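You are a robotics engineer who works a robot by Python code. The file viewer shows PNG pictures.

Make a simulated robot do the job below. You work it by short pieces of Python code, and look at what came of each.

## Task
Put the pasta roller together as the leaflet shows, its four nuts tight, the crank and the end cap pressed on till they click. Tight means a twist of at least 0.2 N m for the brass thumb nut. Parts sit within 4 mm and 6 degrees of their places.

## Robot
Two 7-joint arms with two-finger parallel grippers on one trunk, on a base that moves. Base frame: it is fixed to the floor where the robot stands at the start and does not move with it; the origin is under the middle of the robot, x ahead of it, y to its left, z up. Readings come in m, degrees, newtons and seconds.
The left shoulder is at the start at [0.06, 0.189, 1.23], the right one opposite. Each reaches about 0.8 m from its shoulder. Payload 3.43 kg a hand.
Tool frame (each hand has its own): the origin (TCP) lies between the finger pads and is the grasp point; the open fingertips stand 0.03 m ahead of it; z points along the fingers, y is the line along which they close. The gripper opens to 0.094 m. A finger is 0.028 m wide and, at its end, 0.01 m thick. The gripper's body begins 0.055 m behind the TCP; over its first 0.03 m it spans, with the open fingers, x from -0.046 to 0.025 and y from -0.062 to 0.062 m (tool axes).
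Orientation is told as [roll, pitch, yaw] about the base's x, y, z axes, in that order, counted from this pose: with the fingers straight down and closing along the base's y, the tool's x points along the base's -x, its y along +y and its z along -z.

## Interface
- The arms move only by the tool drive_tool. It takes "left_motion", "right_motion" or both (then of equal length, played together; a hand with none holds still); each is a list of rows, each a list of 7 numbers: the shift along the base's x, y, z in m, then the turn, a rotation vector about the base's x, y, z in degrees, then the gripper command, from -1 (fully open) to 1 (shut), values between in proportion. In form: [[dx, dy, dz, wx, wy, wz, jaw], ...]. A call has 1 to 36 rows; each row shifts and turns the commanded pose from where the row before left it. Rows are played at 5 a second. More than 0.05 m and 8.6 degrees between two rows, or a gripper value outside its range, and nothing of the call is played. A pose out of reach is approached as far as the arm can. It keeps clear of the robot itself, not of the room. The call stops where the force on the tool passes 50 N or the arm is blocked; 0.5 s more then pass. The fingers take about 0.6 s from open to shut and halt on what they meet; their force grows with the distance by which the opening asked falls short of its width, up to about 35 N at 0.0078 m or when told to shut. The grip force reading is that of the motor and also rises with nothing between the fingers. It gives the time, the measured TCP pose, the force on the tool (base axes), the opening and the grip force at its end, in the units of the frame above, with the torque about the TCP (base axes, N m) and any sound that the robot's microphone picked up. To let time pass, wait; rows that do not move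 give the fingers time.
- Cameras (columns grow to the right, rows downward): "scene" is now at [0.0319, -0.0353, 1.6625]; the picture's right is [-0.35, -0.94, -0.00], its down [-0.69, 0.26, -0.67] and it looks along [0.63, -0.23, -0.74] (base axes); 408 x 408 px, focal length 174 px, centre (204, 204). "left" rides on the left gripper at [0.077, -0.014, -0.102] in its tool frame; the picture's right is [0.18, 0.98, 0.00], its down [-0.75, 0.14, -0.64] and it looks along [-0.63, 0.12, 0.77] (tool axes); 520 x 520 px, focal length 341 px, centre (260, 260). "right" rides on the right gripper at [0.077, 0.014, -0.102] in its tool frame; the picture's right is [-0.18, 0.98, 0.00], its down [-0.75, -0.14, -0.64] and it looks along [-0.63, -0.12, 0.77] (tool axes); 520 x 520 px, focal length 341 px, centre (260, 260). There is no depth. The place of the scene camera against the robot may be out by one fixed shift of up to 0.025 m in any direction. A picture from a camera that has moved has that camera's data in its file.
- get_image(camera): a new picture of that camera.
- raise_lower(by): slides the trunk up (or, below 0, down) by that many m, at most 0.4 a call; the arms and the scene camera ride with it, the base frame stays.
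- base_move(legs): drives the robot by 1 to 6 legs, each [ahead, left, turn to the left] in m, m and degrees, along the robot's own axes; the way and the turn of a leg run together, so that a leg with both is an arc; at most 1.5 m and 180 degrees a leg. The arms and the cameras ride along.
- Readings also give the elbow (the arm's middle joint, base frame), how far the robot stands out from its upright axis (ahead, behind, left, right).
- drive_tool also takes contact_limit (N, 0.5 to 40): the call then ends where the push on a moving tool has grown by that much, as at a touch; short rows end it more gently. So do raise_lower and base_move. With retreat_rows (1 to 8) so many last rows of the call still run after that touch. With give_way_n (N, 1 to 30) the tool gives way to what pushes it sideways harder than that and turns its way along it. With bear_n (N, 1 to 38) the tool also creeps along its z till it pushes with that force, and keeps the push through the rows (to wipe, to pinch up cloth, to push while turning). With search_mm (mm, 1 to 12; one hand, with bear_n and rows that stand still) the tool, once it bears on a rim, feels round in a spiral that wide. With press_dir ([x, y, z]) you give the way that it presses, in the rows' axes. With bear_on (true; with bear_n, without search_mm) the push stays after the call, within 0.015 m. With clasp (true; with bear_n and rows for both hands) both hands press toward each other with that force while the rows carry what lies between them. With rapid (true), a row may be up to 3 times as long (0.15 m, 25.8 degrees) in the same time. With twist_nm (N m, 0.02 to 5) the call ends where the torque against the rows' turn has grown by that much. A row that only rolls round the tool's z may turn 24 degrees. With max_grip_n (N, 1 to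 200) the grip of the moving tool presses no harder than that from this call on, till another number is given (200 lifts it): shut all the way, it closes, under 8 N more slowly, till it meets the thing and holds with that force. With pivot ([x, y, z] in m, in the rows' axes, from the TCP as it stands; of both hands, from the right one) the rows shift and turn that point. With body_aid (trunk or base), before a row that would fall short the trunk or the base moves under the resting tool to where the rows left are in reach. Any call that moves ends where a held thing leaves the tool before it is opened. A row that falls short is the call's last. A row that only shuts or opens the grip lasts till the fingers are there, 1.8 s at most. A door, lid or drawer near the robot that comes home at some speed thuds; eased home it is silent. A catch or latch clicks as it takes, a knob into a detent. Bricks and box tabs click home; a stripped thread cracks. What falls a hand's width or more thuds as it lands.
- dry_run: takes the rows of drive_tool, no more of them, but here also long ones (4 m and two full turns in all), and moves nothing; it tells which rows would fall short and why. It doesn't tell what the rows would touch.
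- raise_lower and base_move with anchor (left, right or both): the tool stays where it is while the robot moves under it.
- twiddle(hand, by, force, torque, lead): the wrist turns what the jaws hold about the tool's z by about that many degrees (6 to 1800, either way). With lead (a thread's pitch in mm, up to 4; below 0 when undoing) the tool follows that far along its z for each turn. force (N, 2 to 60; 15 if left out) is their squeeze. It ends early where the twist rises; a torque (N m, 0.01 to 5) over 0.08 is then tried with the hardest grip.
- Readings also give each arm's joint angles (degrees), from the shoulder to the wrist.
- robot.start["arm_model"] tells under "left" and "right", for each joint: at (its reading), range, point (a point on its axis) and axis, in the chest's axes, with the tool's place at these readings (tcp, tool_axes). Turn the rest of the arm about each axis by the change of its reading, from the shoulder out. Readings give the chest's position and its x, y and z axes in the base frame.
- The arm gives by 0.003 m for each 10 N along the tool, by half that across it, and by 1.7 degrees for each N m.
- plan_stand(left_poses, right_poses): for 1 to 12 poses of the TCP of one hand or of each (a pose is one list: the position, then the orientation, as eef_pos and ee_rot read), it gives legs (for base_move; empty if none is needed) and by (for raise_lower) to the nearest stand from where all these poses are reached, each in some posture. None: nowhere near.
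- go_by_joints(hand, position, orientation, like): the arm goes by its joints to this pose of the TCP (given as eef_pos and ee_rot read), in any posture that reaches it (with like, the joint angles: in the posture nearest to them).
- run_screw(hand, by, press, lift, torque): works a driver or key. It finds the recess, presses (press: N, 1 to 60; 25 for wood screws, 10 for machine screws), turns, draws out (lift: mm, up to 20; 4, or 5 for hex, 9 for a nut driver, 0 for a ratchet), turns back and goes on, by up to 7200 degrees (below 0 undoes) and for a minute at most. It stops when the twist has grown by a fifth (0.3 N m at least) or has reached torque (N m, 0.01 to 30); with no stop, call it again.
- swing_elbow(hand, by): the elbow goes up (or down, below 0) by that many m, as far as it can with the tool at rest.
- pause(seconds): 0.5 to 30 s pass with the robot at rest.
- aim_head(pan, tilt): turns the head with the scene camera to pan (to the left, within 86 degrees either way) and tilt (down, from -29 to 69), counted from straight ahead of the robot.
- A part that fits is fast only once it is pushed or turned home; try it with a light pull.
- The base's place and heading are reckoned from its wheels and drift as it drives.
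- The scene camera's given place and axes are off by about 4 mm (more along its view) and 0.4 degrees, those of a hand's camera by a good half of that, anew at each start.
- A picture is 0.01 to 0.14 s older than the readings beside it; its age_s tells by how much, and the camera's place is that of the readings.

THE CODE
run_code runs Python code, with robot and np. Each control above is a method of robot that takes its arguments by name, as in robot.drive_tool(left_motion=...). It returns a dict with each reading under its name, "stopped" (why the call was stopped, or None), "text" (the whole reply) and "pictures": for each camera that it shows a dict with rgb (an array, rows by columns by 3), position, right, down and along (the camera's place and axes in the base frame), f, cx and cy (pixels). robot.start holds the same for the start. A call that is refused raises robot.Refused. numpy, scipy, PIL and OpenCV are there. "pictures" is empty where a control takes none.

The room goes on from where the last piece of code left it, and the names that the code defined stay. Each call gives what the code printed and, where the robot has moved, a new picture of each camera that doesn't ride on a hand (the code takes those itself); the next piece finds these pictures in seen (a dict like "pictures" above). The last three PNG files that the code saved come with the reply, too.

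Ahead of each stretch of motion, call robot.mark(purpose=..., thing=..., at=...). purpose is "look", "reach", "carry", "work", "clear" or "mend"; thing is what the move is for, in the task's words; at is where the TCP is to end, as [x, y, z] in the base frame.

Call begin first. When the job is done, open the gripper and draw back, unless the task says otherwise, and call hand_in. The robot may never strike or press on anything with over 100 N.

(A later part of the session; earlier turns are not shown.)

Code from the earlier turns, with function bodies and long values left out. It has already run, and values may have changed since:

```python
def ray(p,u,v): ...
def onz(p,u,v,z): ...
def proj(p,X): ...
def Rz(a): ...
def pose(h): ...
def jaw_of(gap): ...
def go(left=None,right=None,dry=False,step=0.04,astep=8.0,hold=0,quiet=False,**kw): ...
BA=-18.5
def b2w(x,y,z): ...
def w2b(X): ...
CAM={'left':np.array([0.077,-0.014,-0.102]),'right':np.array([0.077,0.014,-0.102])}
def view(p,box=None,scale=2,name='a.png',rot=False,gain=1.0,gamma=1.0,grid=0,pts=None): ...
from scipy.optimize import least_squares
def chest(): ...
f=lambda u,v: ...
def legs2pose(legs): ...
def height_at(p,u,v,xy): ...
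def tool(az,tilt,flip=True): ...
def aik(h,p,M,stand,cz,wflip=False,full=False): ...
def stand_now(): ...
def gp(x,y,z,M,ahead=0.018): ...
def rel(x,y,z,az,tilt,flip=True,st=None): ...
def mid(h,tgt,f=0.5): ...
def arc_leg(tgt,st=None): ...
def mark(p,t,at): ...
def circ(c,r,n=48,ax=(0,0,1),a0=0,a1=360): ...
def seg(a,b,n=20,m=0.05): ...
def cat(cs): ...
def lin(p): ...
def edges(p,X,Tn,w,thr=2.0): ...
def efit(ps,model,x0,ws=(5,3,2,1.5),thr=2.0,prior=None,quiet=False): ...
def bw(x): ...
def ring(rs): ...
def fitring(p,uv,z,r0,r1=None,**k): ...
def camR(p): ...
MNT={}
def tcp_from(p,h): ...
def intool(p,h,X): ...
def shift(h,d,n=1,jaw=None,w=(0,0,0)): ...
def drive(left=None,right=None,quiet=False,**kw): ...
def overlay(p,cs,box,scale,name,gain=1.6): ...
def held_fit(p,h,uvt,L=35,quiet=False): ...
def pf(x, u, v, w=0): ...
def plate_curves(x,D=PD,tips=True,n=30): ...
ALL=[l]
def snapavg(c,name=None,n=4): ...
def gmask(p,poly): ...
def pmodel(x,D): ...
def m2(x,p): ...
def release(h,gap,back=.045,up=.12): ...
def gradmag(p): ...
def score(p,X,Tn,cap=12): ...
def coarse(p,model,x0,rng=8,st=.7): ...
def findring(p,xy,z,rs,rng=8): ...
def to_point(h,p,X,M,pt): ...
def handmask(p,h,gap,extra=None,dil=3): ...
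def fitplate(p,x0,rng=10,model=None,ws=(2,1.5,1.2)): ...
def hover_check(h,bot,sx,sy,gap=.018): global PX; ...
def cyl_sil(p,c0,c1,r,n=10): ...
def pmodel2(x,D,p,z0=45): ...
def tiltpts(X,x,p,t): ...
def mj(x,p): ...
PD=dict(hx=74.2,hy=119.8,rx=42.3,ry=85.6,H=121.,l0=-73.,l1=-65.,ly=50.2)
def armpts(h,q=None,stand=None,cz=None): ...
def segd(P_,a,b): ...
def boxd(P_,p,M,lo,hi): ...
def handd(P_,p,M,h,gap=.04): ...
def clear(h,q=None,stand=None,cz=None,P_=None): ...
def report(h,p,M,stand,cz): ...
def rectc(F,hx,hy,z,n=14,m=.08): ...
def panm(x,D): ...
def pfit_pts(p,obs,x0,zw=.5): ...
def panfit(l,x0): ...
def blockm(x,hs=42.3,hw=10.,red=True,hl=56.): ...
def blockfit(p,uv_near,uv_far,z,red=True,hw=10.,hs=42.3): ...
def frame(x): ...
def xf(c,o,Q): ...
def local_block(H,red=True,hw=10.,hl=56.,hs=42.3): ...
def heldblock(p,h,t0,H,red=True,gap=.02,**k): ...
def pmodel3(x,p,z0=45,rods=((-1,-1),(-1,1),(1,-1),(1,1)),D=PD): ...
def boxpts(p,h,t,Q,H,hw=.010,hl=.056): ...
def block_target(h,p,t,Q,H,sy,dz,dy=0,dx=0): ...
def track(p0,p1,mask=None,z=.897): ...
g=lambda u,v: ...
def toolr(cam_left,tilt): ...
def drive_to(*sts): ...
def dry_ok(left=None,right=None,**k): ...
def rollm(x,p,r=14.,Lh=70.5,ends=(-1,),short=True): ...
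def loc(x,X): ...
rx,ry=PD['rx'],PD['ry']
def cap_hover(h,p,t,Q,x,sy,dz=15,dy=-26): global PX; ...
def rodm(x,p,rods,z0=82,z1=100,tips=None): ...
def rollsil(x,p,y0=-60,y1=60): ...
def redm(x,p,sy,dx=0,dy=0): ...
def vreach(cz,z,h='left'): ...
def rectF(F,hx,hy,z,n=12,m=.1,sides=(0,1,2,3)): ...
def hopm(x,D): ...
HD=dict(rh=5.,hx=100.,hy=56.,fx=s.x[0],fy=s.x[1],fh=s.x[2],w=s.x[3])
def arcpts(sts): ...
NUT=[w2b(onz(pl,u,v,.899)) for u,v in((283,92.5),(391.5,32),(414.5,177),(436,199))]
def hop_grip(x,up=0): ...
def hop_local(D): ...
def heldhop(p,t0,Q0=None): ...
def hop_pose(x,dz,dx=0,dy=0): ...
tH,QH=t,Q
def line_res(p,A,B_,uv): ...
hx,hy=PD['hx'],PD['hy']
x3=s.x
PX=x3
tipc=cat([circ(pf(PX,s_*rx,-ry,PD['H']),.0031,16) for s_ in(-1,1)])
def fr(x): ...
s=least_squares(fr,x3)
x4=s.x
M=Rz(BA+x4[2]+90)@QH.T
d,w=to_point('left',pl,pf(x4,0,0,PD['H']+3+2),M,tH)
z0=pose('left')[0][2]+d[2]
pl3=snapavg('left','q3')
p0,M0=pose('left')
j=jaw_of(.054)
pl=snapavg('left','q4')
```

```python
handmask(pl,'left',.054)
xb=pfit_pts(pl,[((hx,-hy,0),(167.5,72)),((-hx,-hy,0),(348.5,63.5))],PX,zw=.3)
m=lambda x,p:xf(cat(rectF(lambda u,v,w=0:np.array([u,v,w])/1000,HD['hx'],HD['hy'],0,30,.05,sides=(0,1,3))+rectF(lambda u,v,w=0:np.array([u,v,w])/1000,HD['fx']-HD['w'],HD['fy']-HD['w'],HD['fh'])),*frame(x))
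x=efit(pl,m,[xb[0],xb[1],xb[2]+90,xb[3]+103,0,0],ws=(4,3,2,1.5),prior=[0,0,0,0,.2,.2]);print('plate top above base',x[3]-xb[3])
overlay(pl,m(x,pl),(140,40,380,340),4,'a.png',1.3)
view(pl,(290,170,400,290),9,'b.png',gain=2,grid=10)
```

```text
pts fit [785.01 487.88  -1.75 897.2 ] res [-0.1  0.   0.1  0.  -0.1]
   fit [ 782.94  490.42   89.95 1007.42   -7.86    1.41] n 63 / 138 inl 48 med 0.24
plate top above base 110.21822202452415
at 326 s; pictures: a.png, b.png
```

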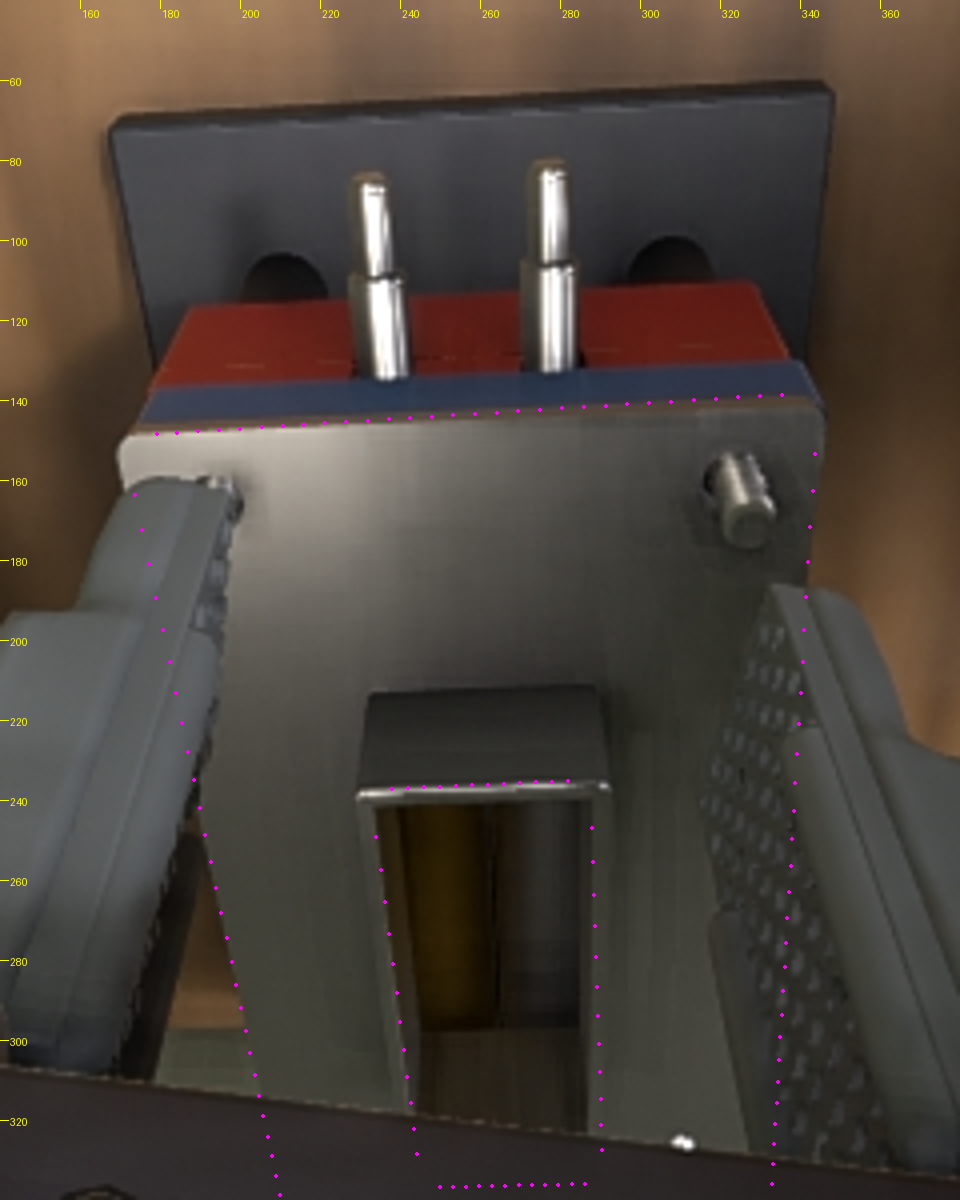

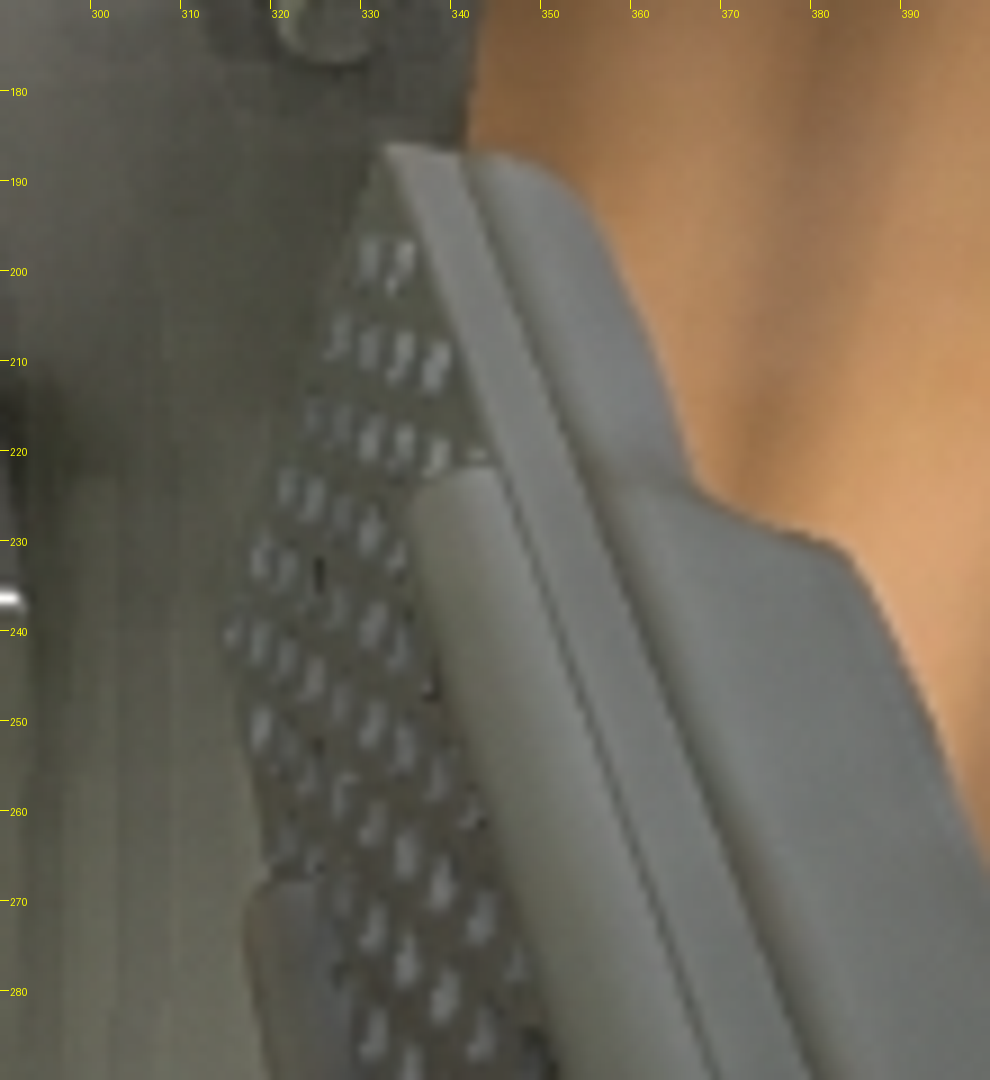

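```python
PX=xb.copy()
F=lambda u,v,w=0:pf(PX,v,u,103+w)
cs=cat(rectF(F,HD['hx'],HD['hy'],0,20,.0)+rectF(F,HD['fx'],HD['fy'],HD['fh'],10,0)+rectF(F,HD['fx']-HD['w'],HD['fy']-HD['w'],-3,10,0)+[circ(pf(PX,a*rx,b*ry,PD['H']),.0031,10) for a in(-1,1) for b in(-1,1)])
overlay(pl,cs,(140,100,380,340),4.5,'a.png',1.5)
def pix2tool(p,h,uv,y=None,z=None):
    a,B=tcp_from(p,h);o=B.T@(p['position']-a);d=B.T@ray(p,*uv)
    s=(y-o[1])/d[1] if y is not None else (z-o[2])/d[2];return (o+s*d)*1000
for uv in((332.3,185.8),(314.6,240)):
    print(pix2tool(pl,'left',uv,z=.030),[pix2tool(pl,'left',uv,y=y) for y in(.0272,.0282,.029)])
```

```text
Traceback (most recent call last):
  File "code152", line 9, in <module>
    print(pix2tool(pl,'left',uv,z=.030),[pix2tool(pl,'left',uv,y=y) for y in(.0272,.0282,.029)])
          ~~~~~~~~^^^^^^^^^^^^^^^^^^^^^
  File "code152", line 6, in pix2tool
    a,B=tcp_from(p,h);o=B.T@(p['position']-a);d=B.T@ray(p,*uv)
                                                ~~~^~~~~~~~~~~
ValueError: matmul: Input operand 1 has a mismatch in its core dimension 0, with gufunc signature (n?,k),(k,m?)->(n?,m?) (size 2 is different from 3)
at 326 s; pictures: a.png
```

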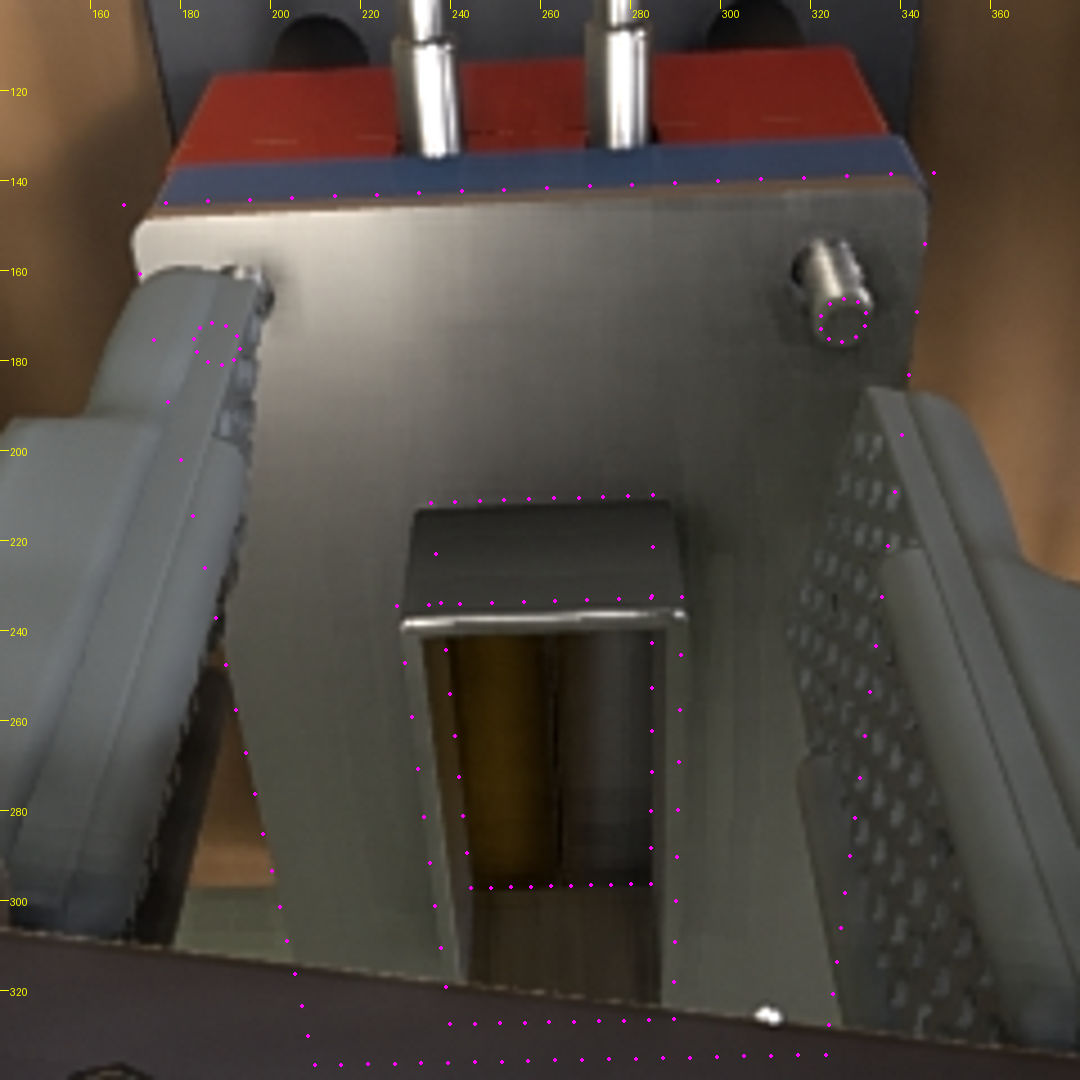

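```python
def pix2tool(p,h,uv,y=None,z=None):
    a,B=tcp_from(p,h);o=B.T@(p['position']-a);d=B.T@ray(p,*uv)[1]
    s=(y-o[1])/d[1] if y is not None else (z-o[2])/d[2];return (o+s*d)*1000
for uv in((332.3,185.8),(314.6,240)):
    print(pix2tool(pl,'left',uv,z=.030),[pix2tool(pl,'left',uv,y=y) for y in(.0272,.0282,.029)])
po=[p for p in ALL if p.get('cam')=='left' and abs(p['t']-299.8)<.2][0]
view(po,(150,145,380,290),6,'a.png',gain=2.6,grid=10)
print(MNT['left'],CAM)
```

```text
[14.8687 29.1109 30.    ] [array([17.6227, 27.2   , 24.1491]), array([16.1815, 28.2   , 27.2109]), array([15.0285, 29.    , 29.6604])]
[-14.2602  29.9042  30.    ] [array([-8.6393, 27.2   , 21.8698]), array([-10.7179,  28.2   ,  24.8763]), array([-12.3808,  29.    ,  27.2815])]
(array([ 0.077, -0.014, -0.102]), array([[ 0.1848, -0.754 , -0.6304],
       [ 0.9828,  0.1418,  0.1185],
       [ 0.0001, -0.6414,  0.7672]])) {'left': array([ 0.077, -0.014, -0.102]), 'right': array([ 0.077,  0.014, -0.102])}
at 326 s; pictures: a.png
```

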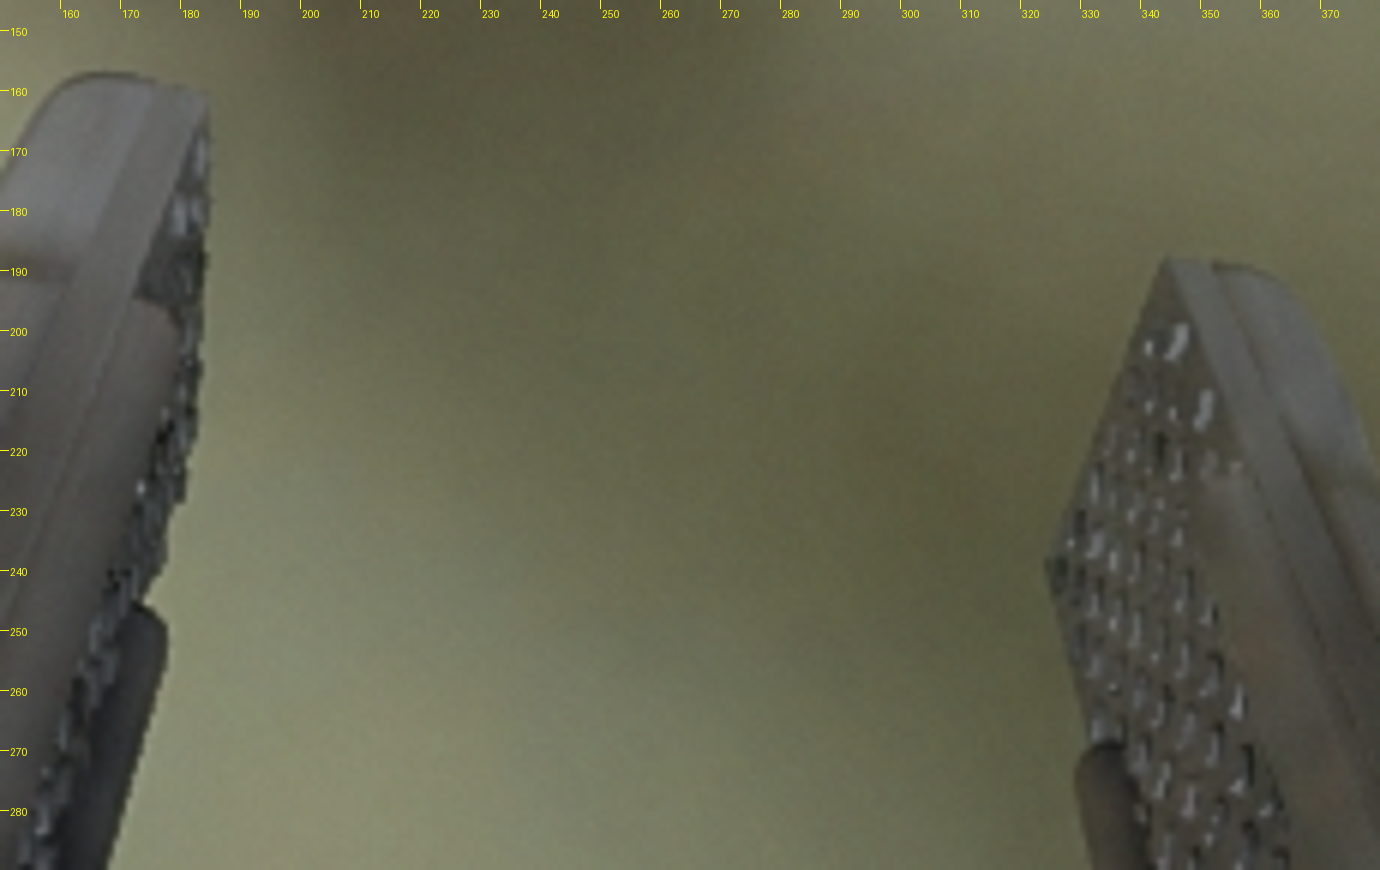

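```python
AZ=75;JN=jaw_of(.042)
def nut_hover(n,up=.036): return b2w(n[0],n[1],.8985+.020+up),tool(AZ,0,False)
S3=(.152,-.30,-81.5)
ph,Mh=nut_hover(NUT[2]);report('left',ph-[0,0,.04],Mh,S3,1.306)
mark('reach','brass thumb nut',ph-[0,0,.036])
r=drive_to(S3)
if dry_ok(left=[(ph,Mh,JN)]):
    go(left=[(ph,Mh,JN)])
    pl=snapavg('left','r0');view(pl,(0,0,520,340),2.3,'a.png',gain=1.4,grid=20,pts=[b2w(*NUT[2]),b2w(*NUT[3])])
```

```text
left slope 45 .. 72 clear 0.104 .. 0.143 best (36.0, array([73., 68., 10., 83., -0., 19., 83.])) {'fing': np.float64(0.188), 'body': np.float64(0.152), 'cam': np.float64(0.252)}
base None [  0.1553  -0.2988 -81.2   ]
7 rows; every row is in reach
t 331.5 stopped: None
  left [ 0.6132 -0.6189  0.9529] [-0.3 -0.2 56.3] F [0.4, -0.6, 0.0] T [0.04, 0.05, 0.01] gap 0.0424 gf 0.0 q [72.9, 55.4, 22.7, 79.4, -0.8, 22.1, 84.1]
  > left joints allow a turn about the tool's z of: [250.0, -80.0]
  > stops so far: 2
at 332 s; pictures: scene, a.png
```

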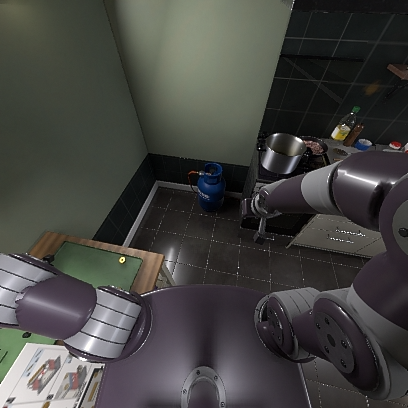

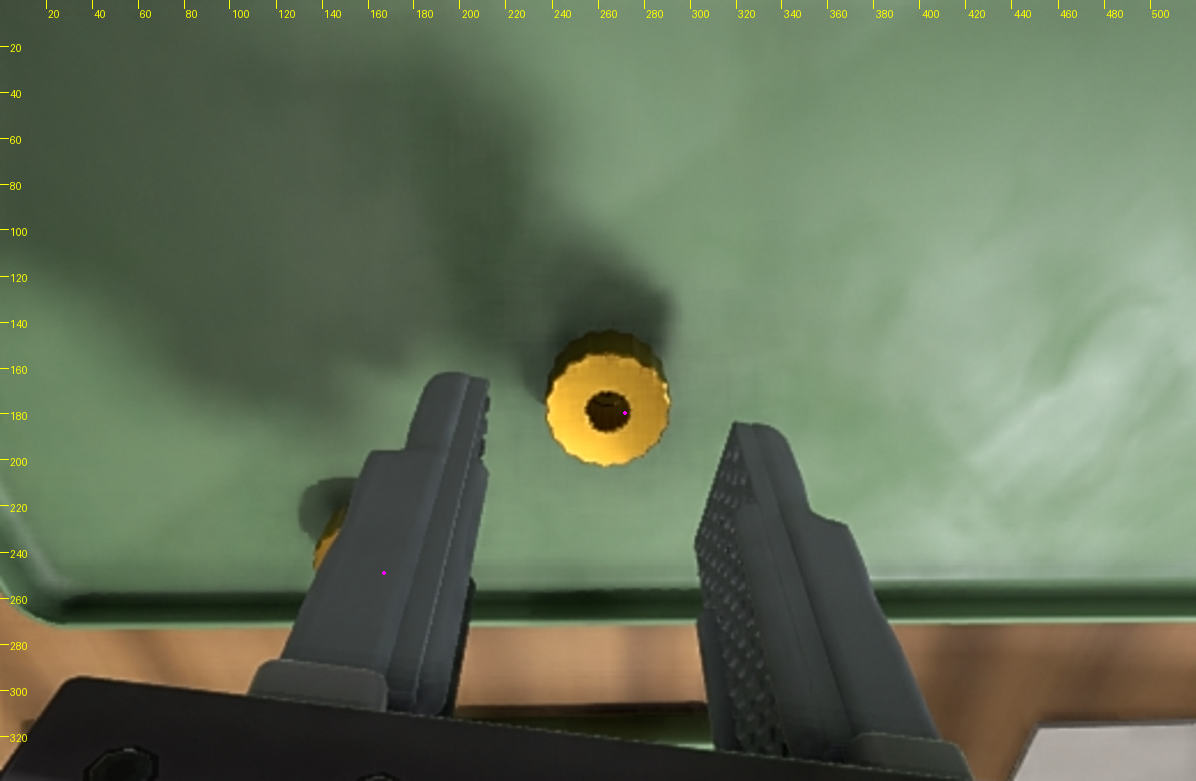

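```python
def nutfit(p,uv,z,gap,R=13.1,show_=True):
    handmask(p,'left',gap,dil=1);c=w2b(onz(p,*uv,z))*1000
    m=lambda v,p:cat([circ(bw([v[0],v[1],z*1000]),v[2]/1000,60),circ(bw([v[0],v[1],z*1000]),v[3]/1000,30)])
    v=efit(p,m,[c[0],c[1],R,4.6],ws=(4,3,2,1.5));X=bw([v[0],v[1],z*1000])
    if show_:
        u=proj(p,X).astype(int);overlay(p,m(v,p),(u[0]-70,u[1]-60,u[0]+70,u[1]+50),7,'a.png',1.3)
    return X,v
X,v=nutfit(pl,(264.5,179),.8985,.042);print(intool(pl,'left',X)*1000)
d,w=to_point('left',pl,X,tool(AZ,0,False),[.0004,0,.021]);print(w2b(d)*1000,w)
drive(left=shift('left',d,3,JN,w))
pl=snapavg('left','r1');X,v=nutfit(pl,proj(pl,X),.8985,.042);print(intool(pl,'left',X)*1000)
```

```text
fit [ 777.62 -390.57   13.1     4.78] n 90 / 90 inl 76 med 0.24
[ 0.6553  2.5811 54.0917]
[ -2.2288   0.7524 -33.1057] [-0.2112  0.4387  0.2395]
t 332.6 stopped: None
  left [ 0.6099 -0.616   0.9197] [ 0.1  0.3 56.7] F [0.2, 0.9, 0.1] T [0.0, 0.02, 0.02] gap 0.0424 gf 0.0 q [73.3, 60.5, 23.2, 76.0, 0.8, 20.4, 82.6]
  > left joints allow a turn about the tool's z of: [250.0, -90.0]
  > stops so far: 2
   fit [ 776.65 -390.     13.2     4.9 ] n 87 / 90 inl 76 med 0.2
[-0.178  -1.4517 21.4929]
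at 333 s; pictures: scene, a.png
```

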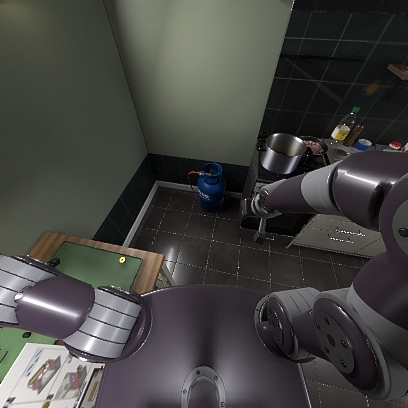

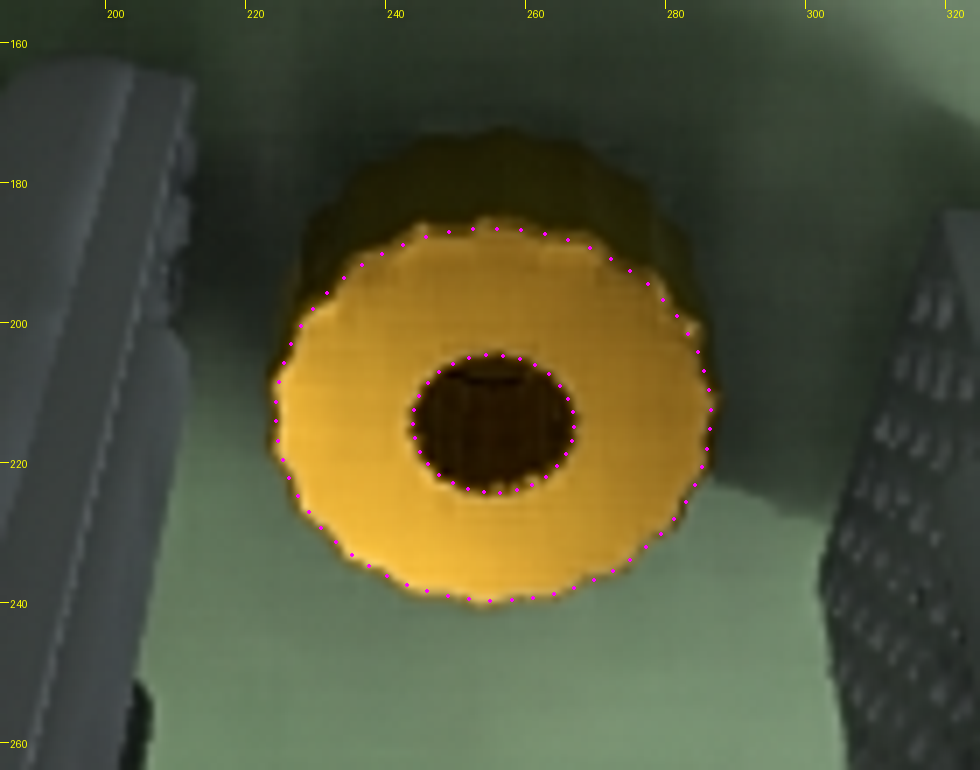

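```python
def nut_close(p,X):
    t=intool(p,'left',X);_,M=pose('left');d=M@np.array([t[0]-.0004,t[1],0])
    drive(left=shift('left',d,1,jaw_of(.036))+shift('left',[0,0,0],1,1.0))
nut_close(pl,X)
mark('carry','brass thumb nut',pose('left')[0]+[0,0,.02])
drive(left=shift('left',[0,0,.025],2,1.0))
def heldnut(p,t0,name='a.png'):
    a,B=tcp_from(p,'left');handmask(p,'left',.027,dil=0)
    m=lambda v,p:cat([circ(a+B@(v[:3]/1000),.0132,60,ax=B[:,2]),circ(a+B@(v[:3]/1000),.00487,30,ax=B[:,2])])
    v=efit(p,m,np.array(t0)*1000,ws=(4,3,2,1.5),prior=[0,0,1.0]);u=proj(p,a+B@v/1000).astype(int);overlay(p,m(v,p),(u[0]-70,u[1]-60,u[0]+70,u[1]+50),7,name,1.3);return v/1000
pl=snapavg('left','r2');tN=heldnut(pl,[.0004,0,.0215])
```

```text
t 333.3 stopped: None
  left [ 0.6114 -0.6176  0.9198] [ 0.2  0.3 56.7] F [0.2, 0.4, 1.1] T [-0.01, -0.01, -0.02] gap 0.0246 gf 34.8 q [73.3, 60.9, 22.9, 75.5, 0.7, 20.9, 82.7]
  > left joints allow a turn about the tool's z of: [250.0, -90.0]
  > stops so far: 2
t 334.2 stopped: None
  left [ 0.6111 -0.6162  0.9461] [ 0.2  0.3 56.7] F [-0.4, -0.2, -1.5] T [0.0, -0.01, -0.02] gap 0.0246 gf 35.6 q [73.4, 56.3, 23.0, 78.7, 0.7, 22.2, 82.6]
  > left joints allow a turn about the tool's z of: [250.0, -90.0]
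  > stops so far: 2
   fit [ 0.56  0.86 21.63] n 62 / 90 inl 53 med 0.18
at 334 s; pictures: scene, a.png
```

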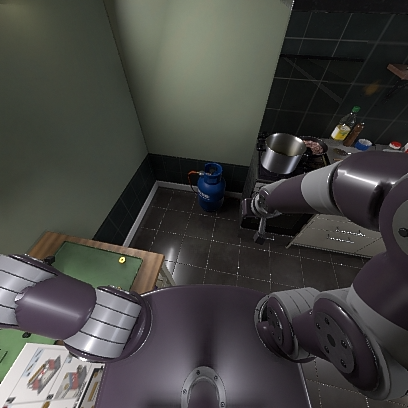

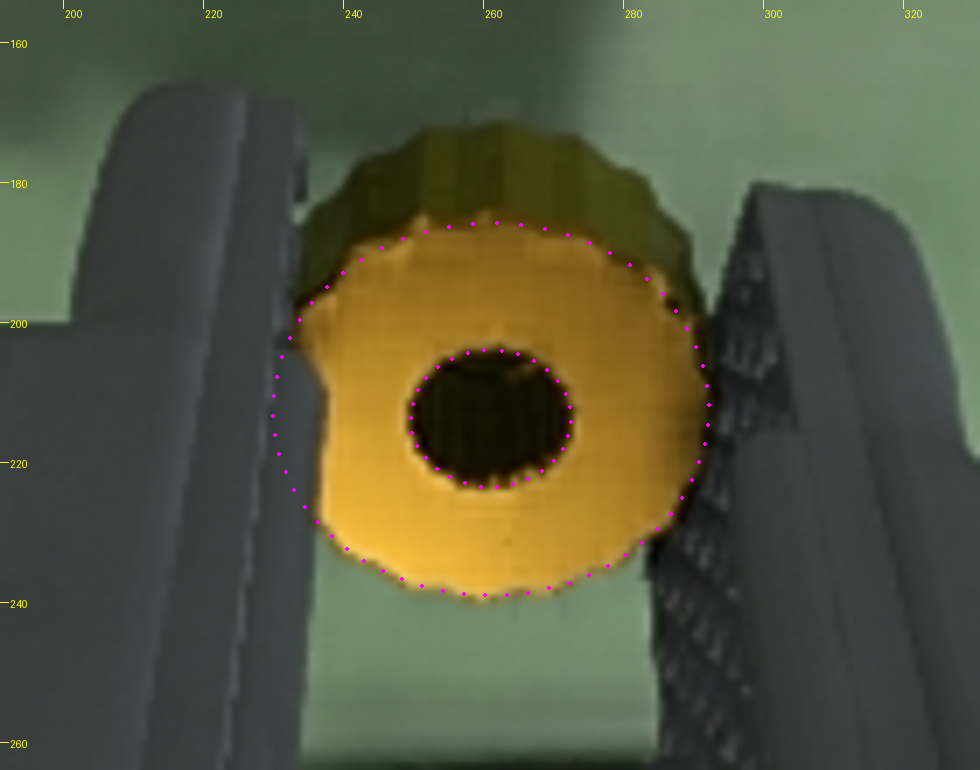

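```python
def tip(sx,sy,dz=0,x=None): return pf(PX if x is None else x,sx*rx,sy*ry,PD['H']+dz)
def nut_pose(sx,sy,dz,az=AZ):
    M=tool(az,0,False);return tip(sx,sy,dz+12)-M@tN,M
st=stand_now();cp=b2w(st[0]+.595,st[1]+.06,1.10)
mark('carry','brass thumb nut',nut_pose(-1,-1,0)[0])
go(left=[(cp,tool(AZ,0,False),1)])
r=drive_to((.174,.265,-81.3))
pl=snapavg('left','r3');overlay(pl,pmodel3(PX,pl,104),(0,0,520,340),2.3,'a.png',1.3)
```

```text
t 336.5 stopped: None
  left [ 0.6364 -0.462   1.1003] [-0.1  0.  56.9] F [0.6, 0.3, 0.1] T [0.0, 0.02, 0.01] gap 0.0246 gf 34.7 q [94.6, 31.6, 20.5, 94.1, 0.1, 33.5, 62.0]
  > left joints allow a turn about the tool's z of: [230.0, -110.0]
  > stops so far: 2
base None [  0.1743   0.2636 -81.9   ]
at 340 s; pictures: scene, a.png
```

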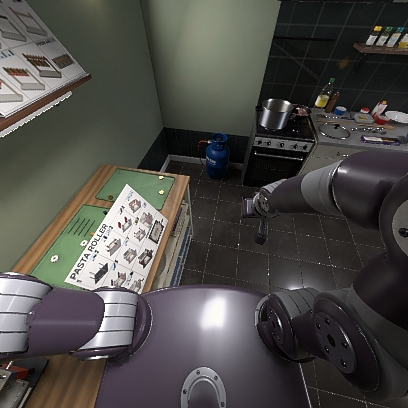

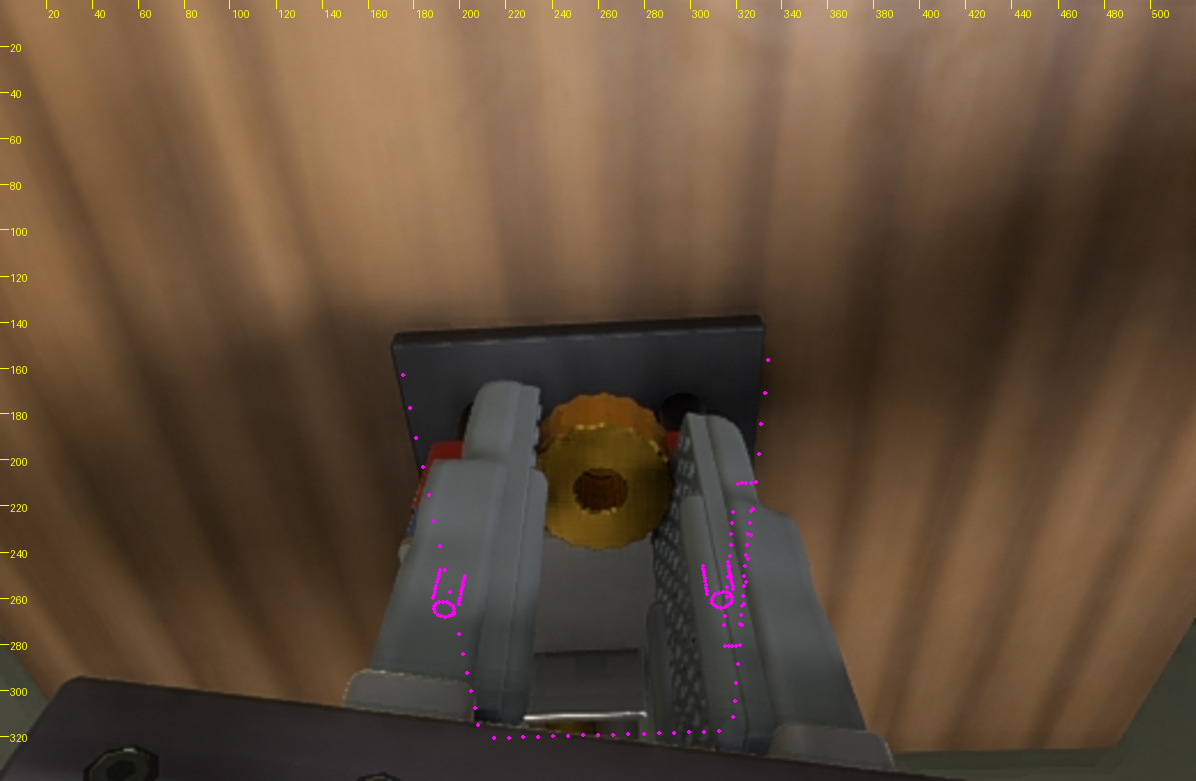

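```python
PX=pfit_pts(pl,[((hx,-hy,0),(170.7,151.3)),((-hx,-hy,0),(332.5,143))],PX,zw=1)
def nut_hov(sx,sy,az=AZ,dz=18,off=.010):
    P_,M=nut_pose(sx,sy,dz,az);return P_-off*M[:,0],M
hv=nut_hov(-1,-1);print(w2b(hv[0]))
go(left=[hv],step=.03)
pl=snapavg('left','r4');u=proj(pl,tip(-1,-1)).astype(int);overlay(pl,circ(tip(-1,-1),.0031,16),(u[0]-70,u[1]-70,u[0]+70,u[1]+70),7,'a.png',1.3)
```

```text
pts fit [786.18 487.85  -1.34 897.03] res [-0.3  0.1  0.3  0.  -0.2]
[0.7455 0.4132 1.0712]
t 342.0 stopped: None
  left [0.8396 0.1557 1.0724] [-0.1  0.1 56.4] F [-0.1, 0.5, -0.1] T [0.02, -0.04, -0.01] gap 0.0246 gf 34.7 q [107.3, 35.7, 21.7, 91.5, 0.1, 31.0, 49.3]
  > left joints allow a turn about the tool's z of: [220.0, -120.0]
  > stops so far: 2
at 342 s; pictures: scene, a.png
```

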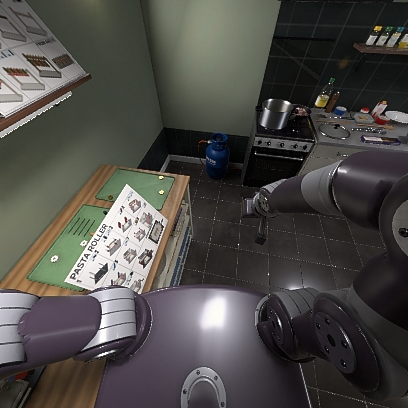

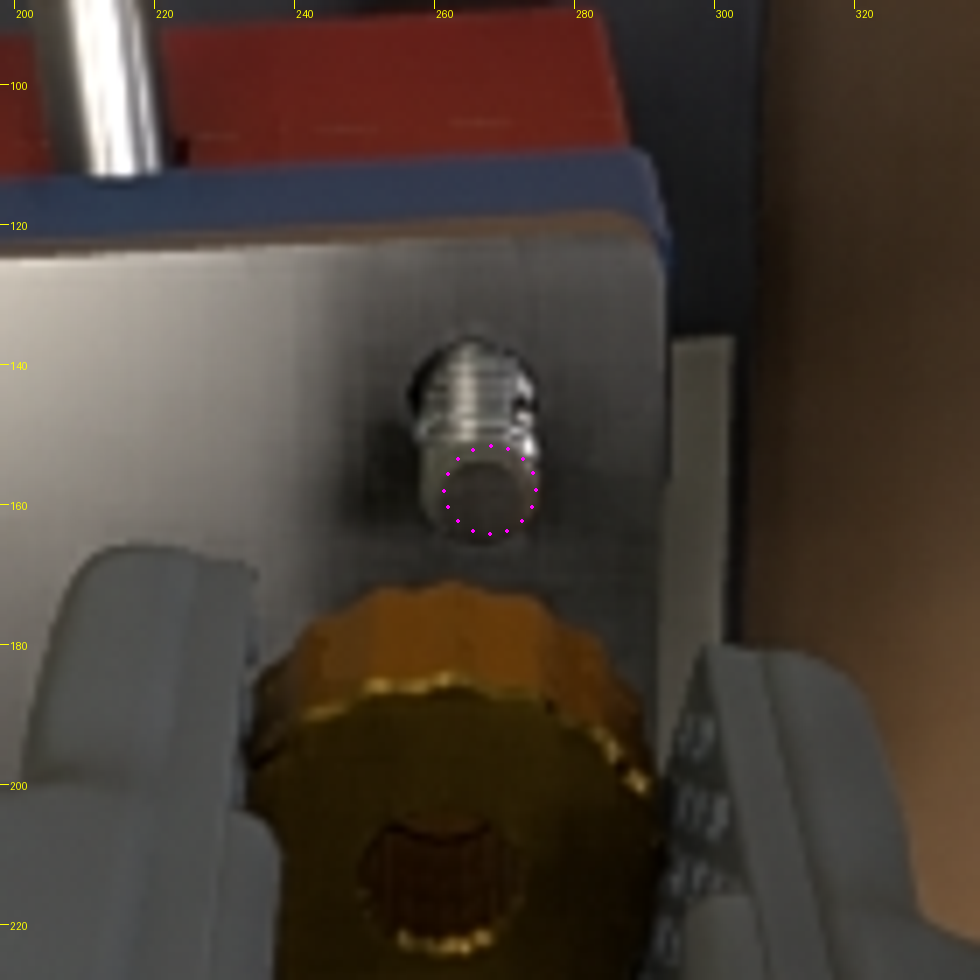

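```python
def nut_set(p,uv,sx,sy,az=AZ):
    T=onz(p,*uv,tip(sx,sy)[2]);print('tip',w2b(T)*1000,'model',w2b(tip(sx,sy))*1000)
    d,w=to_point('left',p,T+[0,0,.012+.004],tool(az,0,False),tN);z0=pose('left')[0][2]+d[2]-.004
    drive(left=shift('left',d,2,w=w),quiet=True)
    q=snapavg('left','r5');d2,w2=to_point('left',q,T+[0,0,.012+.004],tool(az,0,False),tN);print('rest',w2b(d2)*1000)
    overlay(q,circ(T-[0,0,.0195],.0047,20),(190,100,330,240),7,'b.png',1.3)
    r=drive(left=shift('left',[0,0,-.018],6),contact_limit=4)
    print('below tip',(z0-pose('left')[0][2])*1000);return z0,T
z0,T=nut_set(pl,(266.8,159.8),-1,-1)
pl=snapavg('left','r6');view(pl,(190,100,330,260),6,'a.png',gain=1.5)
```

```text
tip [ 742.5294  404.0717 1019.5325] model [ 741.8871  403.2602 1019.5325]
rest [-0.5499  0.841  -1.0095]
t 344.0 stopped: stopped in row 3 (left hand): the force on the tool changed by as much as was asked; the commanded pose now lies on the row's line, as far along as the tool got
  left [0.8327 0.146  1.0543] [-0.2  0.  56.4] F [0.5, 0.9, 1.1] T [0.02, -0.02, -0.03] gap 0.0246 gf 34.6 q [106.2, 36.9, 23.2, 91.8, 0.2, 27.9, 50.3]
  > left joints allow a turn about the tool's z of: [220.0, -120.0]
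  > stops so far: 2
  > stopped in row 3 (left hand): the force on the tool changed by as much as was asked; the commanded pose now lies on the row's line, as far along as the tool got
below tip -1.0286051685546305
at 344 s; pictures: scene, b.png, a.png
```

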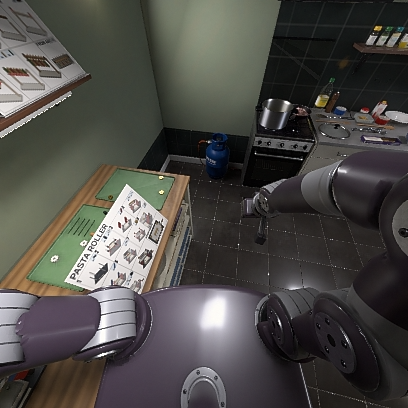

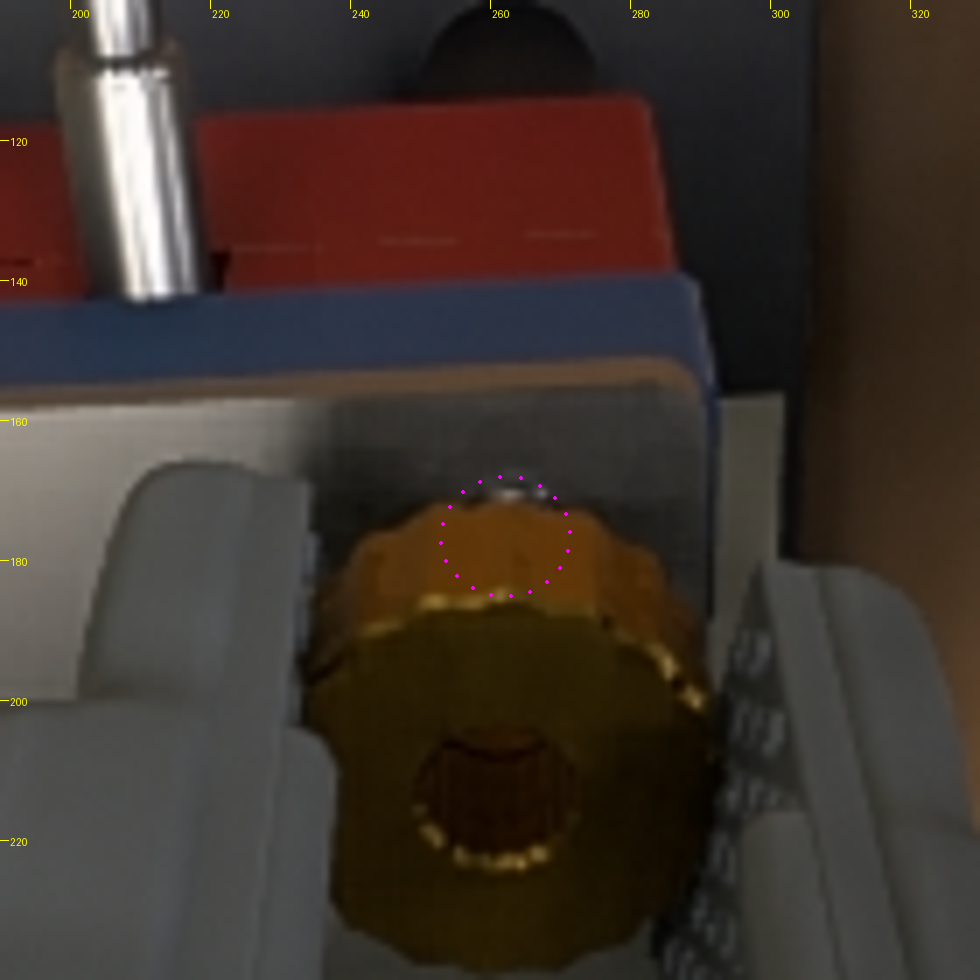

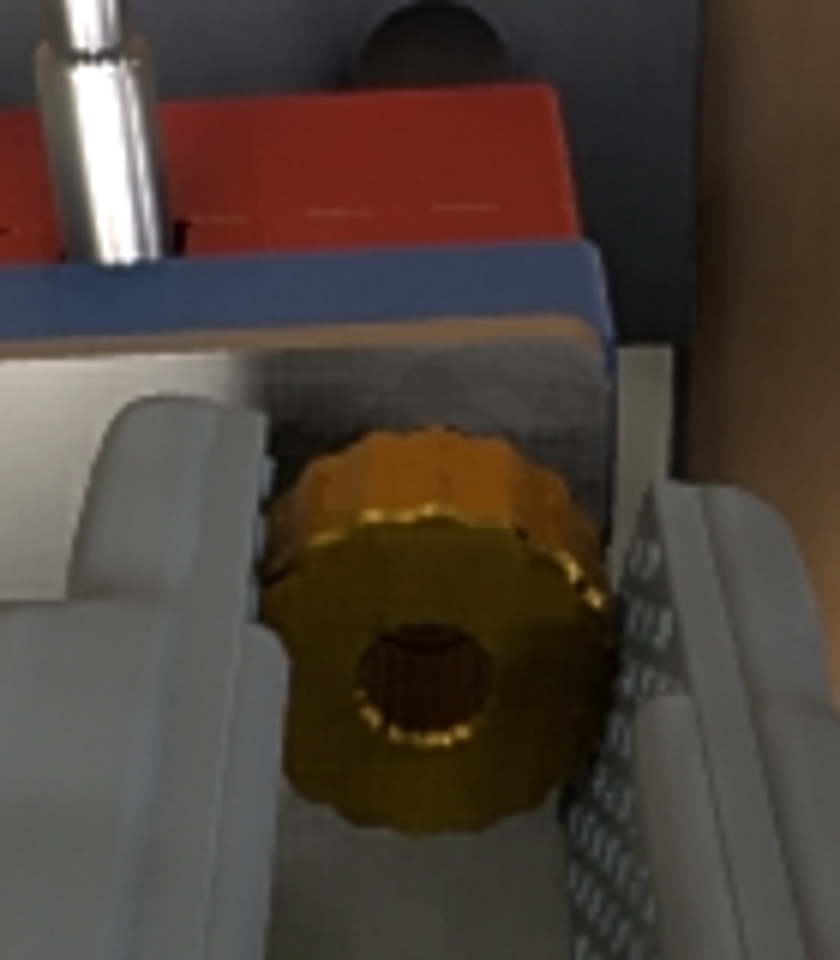

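```python
mark('work','brass thumb nut',pose('left')[0]+[0,0,-.019])
za=pose('left')[0][2]
r=drive(left=shift('left',[0,0,0],9,w=[0,0,-198]),bear_n=4,twist_nm=.15)
print(r['text']);print('sunk',(za-pose('left')[0][2])*1000)
pl=snapavg('left','r7');view(pl,(100,40,420,300),3,'a.png',gain=1.5)
```

```text
t 346.2 stopped: None
  left [0.8324 0.1466 1.0488] [  -0.1   -0.1 -141.4] F [-2.2, 2.6, -0.3] T [0.07, 0.03, 0.01] gap 0.0246 gf 35.1 q [106.1, 37.0, 24.9, 90.5, -0.1, 27.7, -147.2]
  > left joints allow a turn about the tool's z of: [20.0, -320.0]
  > stops so far: 2
time_s: 346.2
left_eef_pos: [0.8324, 0.1466, 1.0488]
left_ee_rot: [-0.1, -0.1, -141.4]
left_contact_force: [-2.2, 2.6, -0.3]
left_wrist_torque: [0.07, 0.03, 0.01]
left_finger_gap: 0.0246
left_gripper_force: 35.1
left_joint angles: [106.1, 37.0, 24.9, 90.5, -0.1, 27.7, -147.2]
left_elbow: [0.6772, 0.1273, 1.4789]
right_eef_pos: [0.0297, -0.1291, 1.237]
right_ee_rot: [0.0, -25.2, -100.2]
right_contact_force: [0.5, 0.0, -0.7]
right_wrist_torque: [0.0, 0.02, -0.02]
right_finger_gap: 0.0306
right_gripper_force: 0.1
right_joint angles: [-7.4, -8.5, 14.2, 137.7, -15.1, 12.1, 21.6]
right_elbow: [0.0531, 0.1431, 1.6181]
left joints allow a turn about the tool's z of: [20.0, -320.0]
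trunk travel left (down, up): [-0.879, 0.111]
robot x, y, heading: [0.2488, 0.1947, -100.4]
stands out: [0.386, 0.262, 0.643, 0.266]
chest position: [0.2518, 0.1967, 1.3058]
chest axes: [[-0.1778, -0.9841, 0.0009], [0.9841, -0.1778, -0.0008], [0.0009, 0.0007, 1.0]]
head pan, tilt: [0.0, 51.9]
stops so far: 2
sunk 5.50000000000006
at 346 s; pictures: scene, a.png
```

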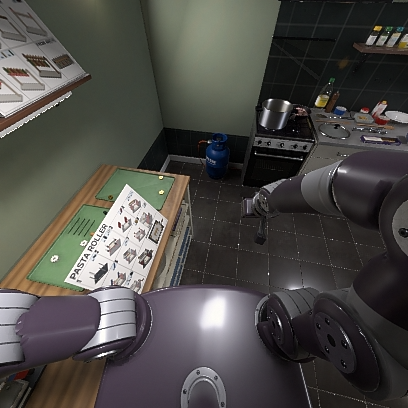

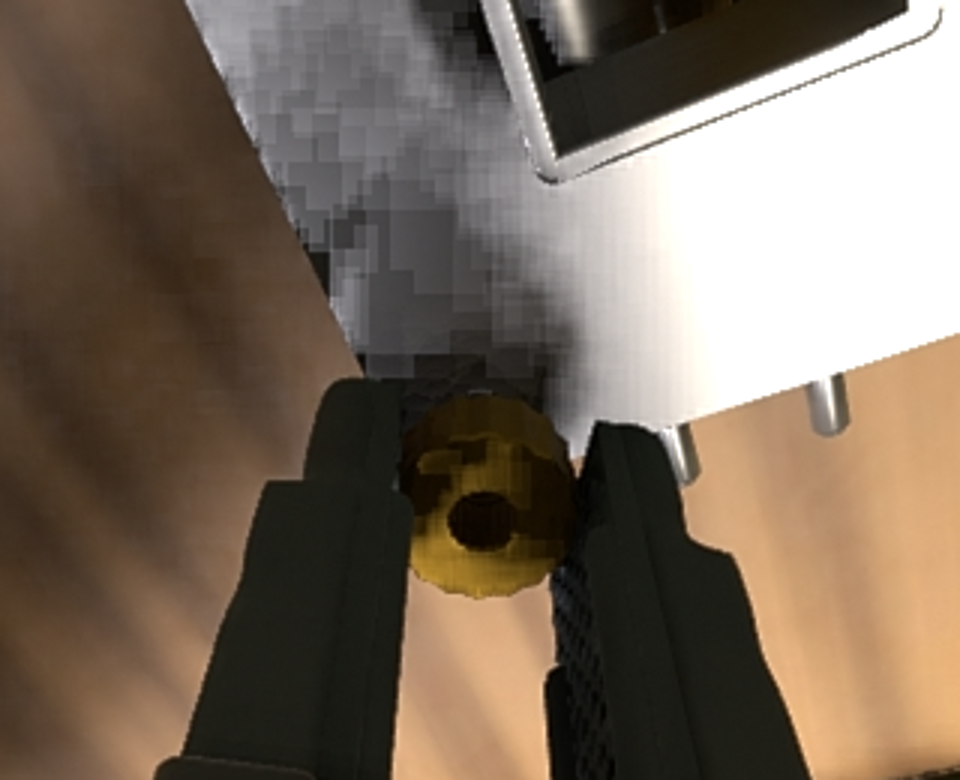

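```python
F=lambda u,v,w=0:pf(PX,v,u,103+w)
cs=cat(rectF(F,HD['hx'],HD['hy'],0,60,.0)+rectF(F,HD['fx'],HD['fy'],HD['fh'],30,0)+[circ(T-[0,0,.0195],.0047,20),circ(T,.0031,12)])
overlay(pl,cs,(100,40,420,300),3,'a.png',1.5);view(pl,(215,150,305,250),10,'b.png',gain=3.5,grid=10)
print(intool(pl,'left',T)*1000,tN*1000)
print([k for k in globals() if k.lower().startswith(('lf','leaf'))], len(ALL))
import os;print(os.listdir('.')[:80])
```

```text
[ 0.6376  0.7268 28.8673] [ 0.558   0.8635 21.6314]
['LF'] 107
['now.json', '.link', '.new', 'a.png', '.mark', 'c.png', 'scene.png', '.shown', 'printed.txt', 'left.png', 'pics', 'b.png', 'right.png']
at 346 s; pictures: a.png, b.png
```

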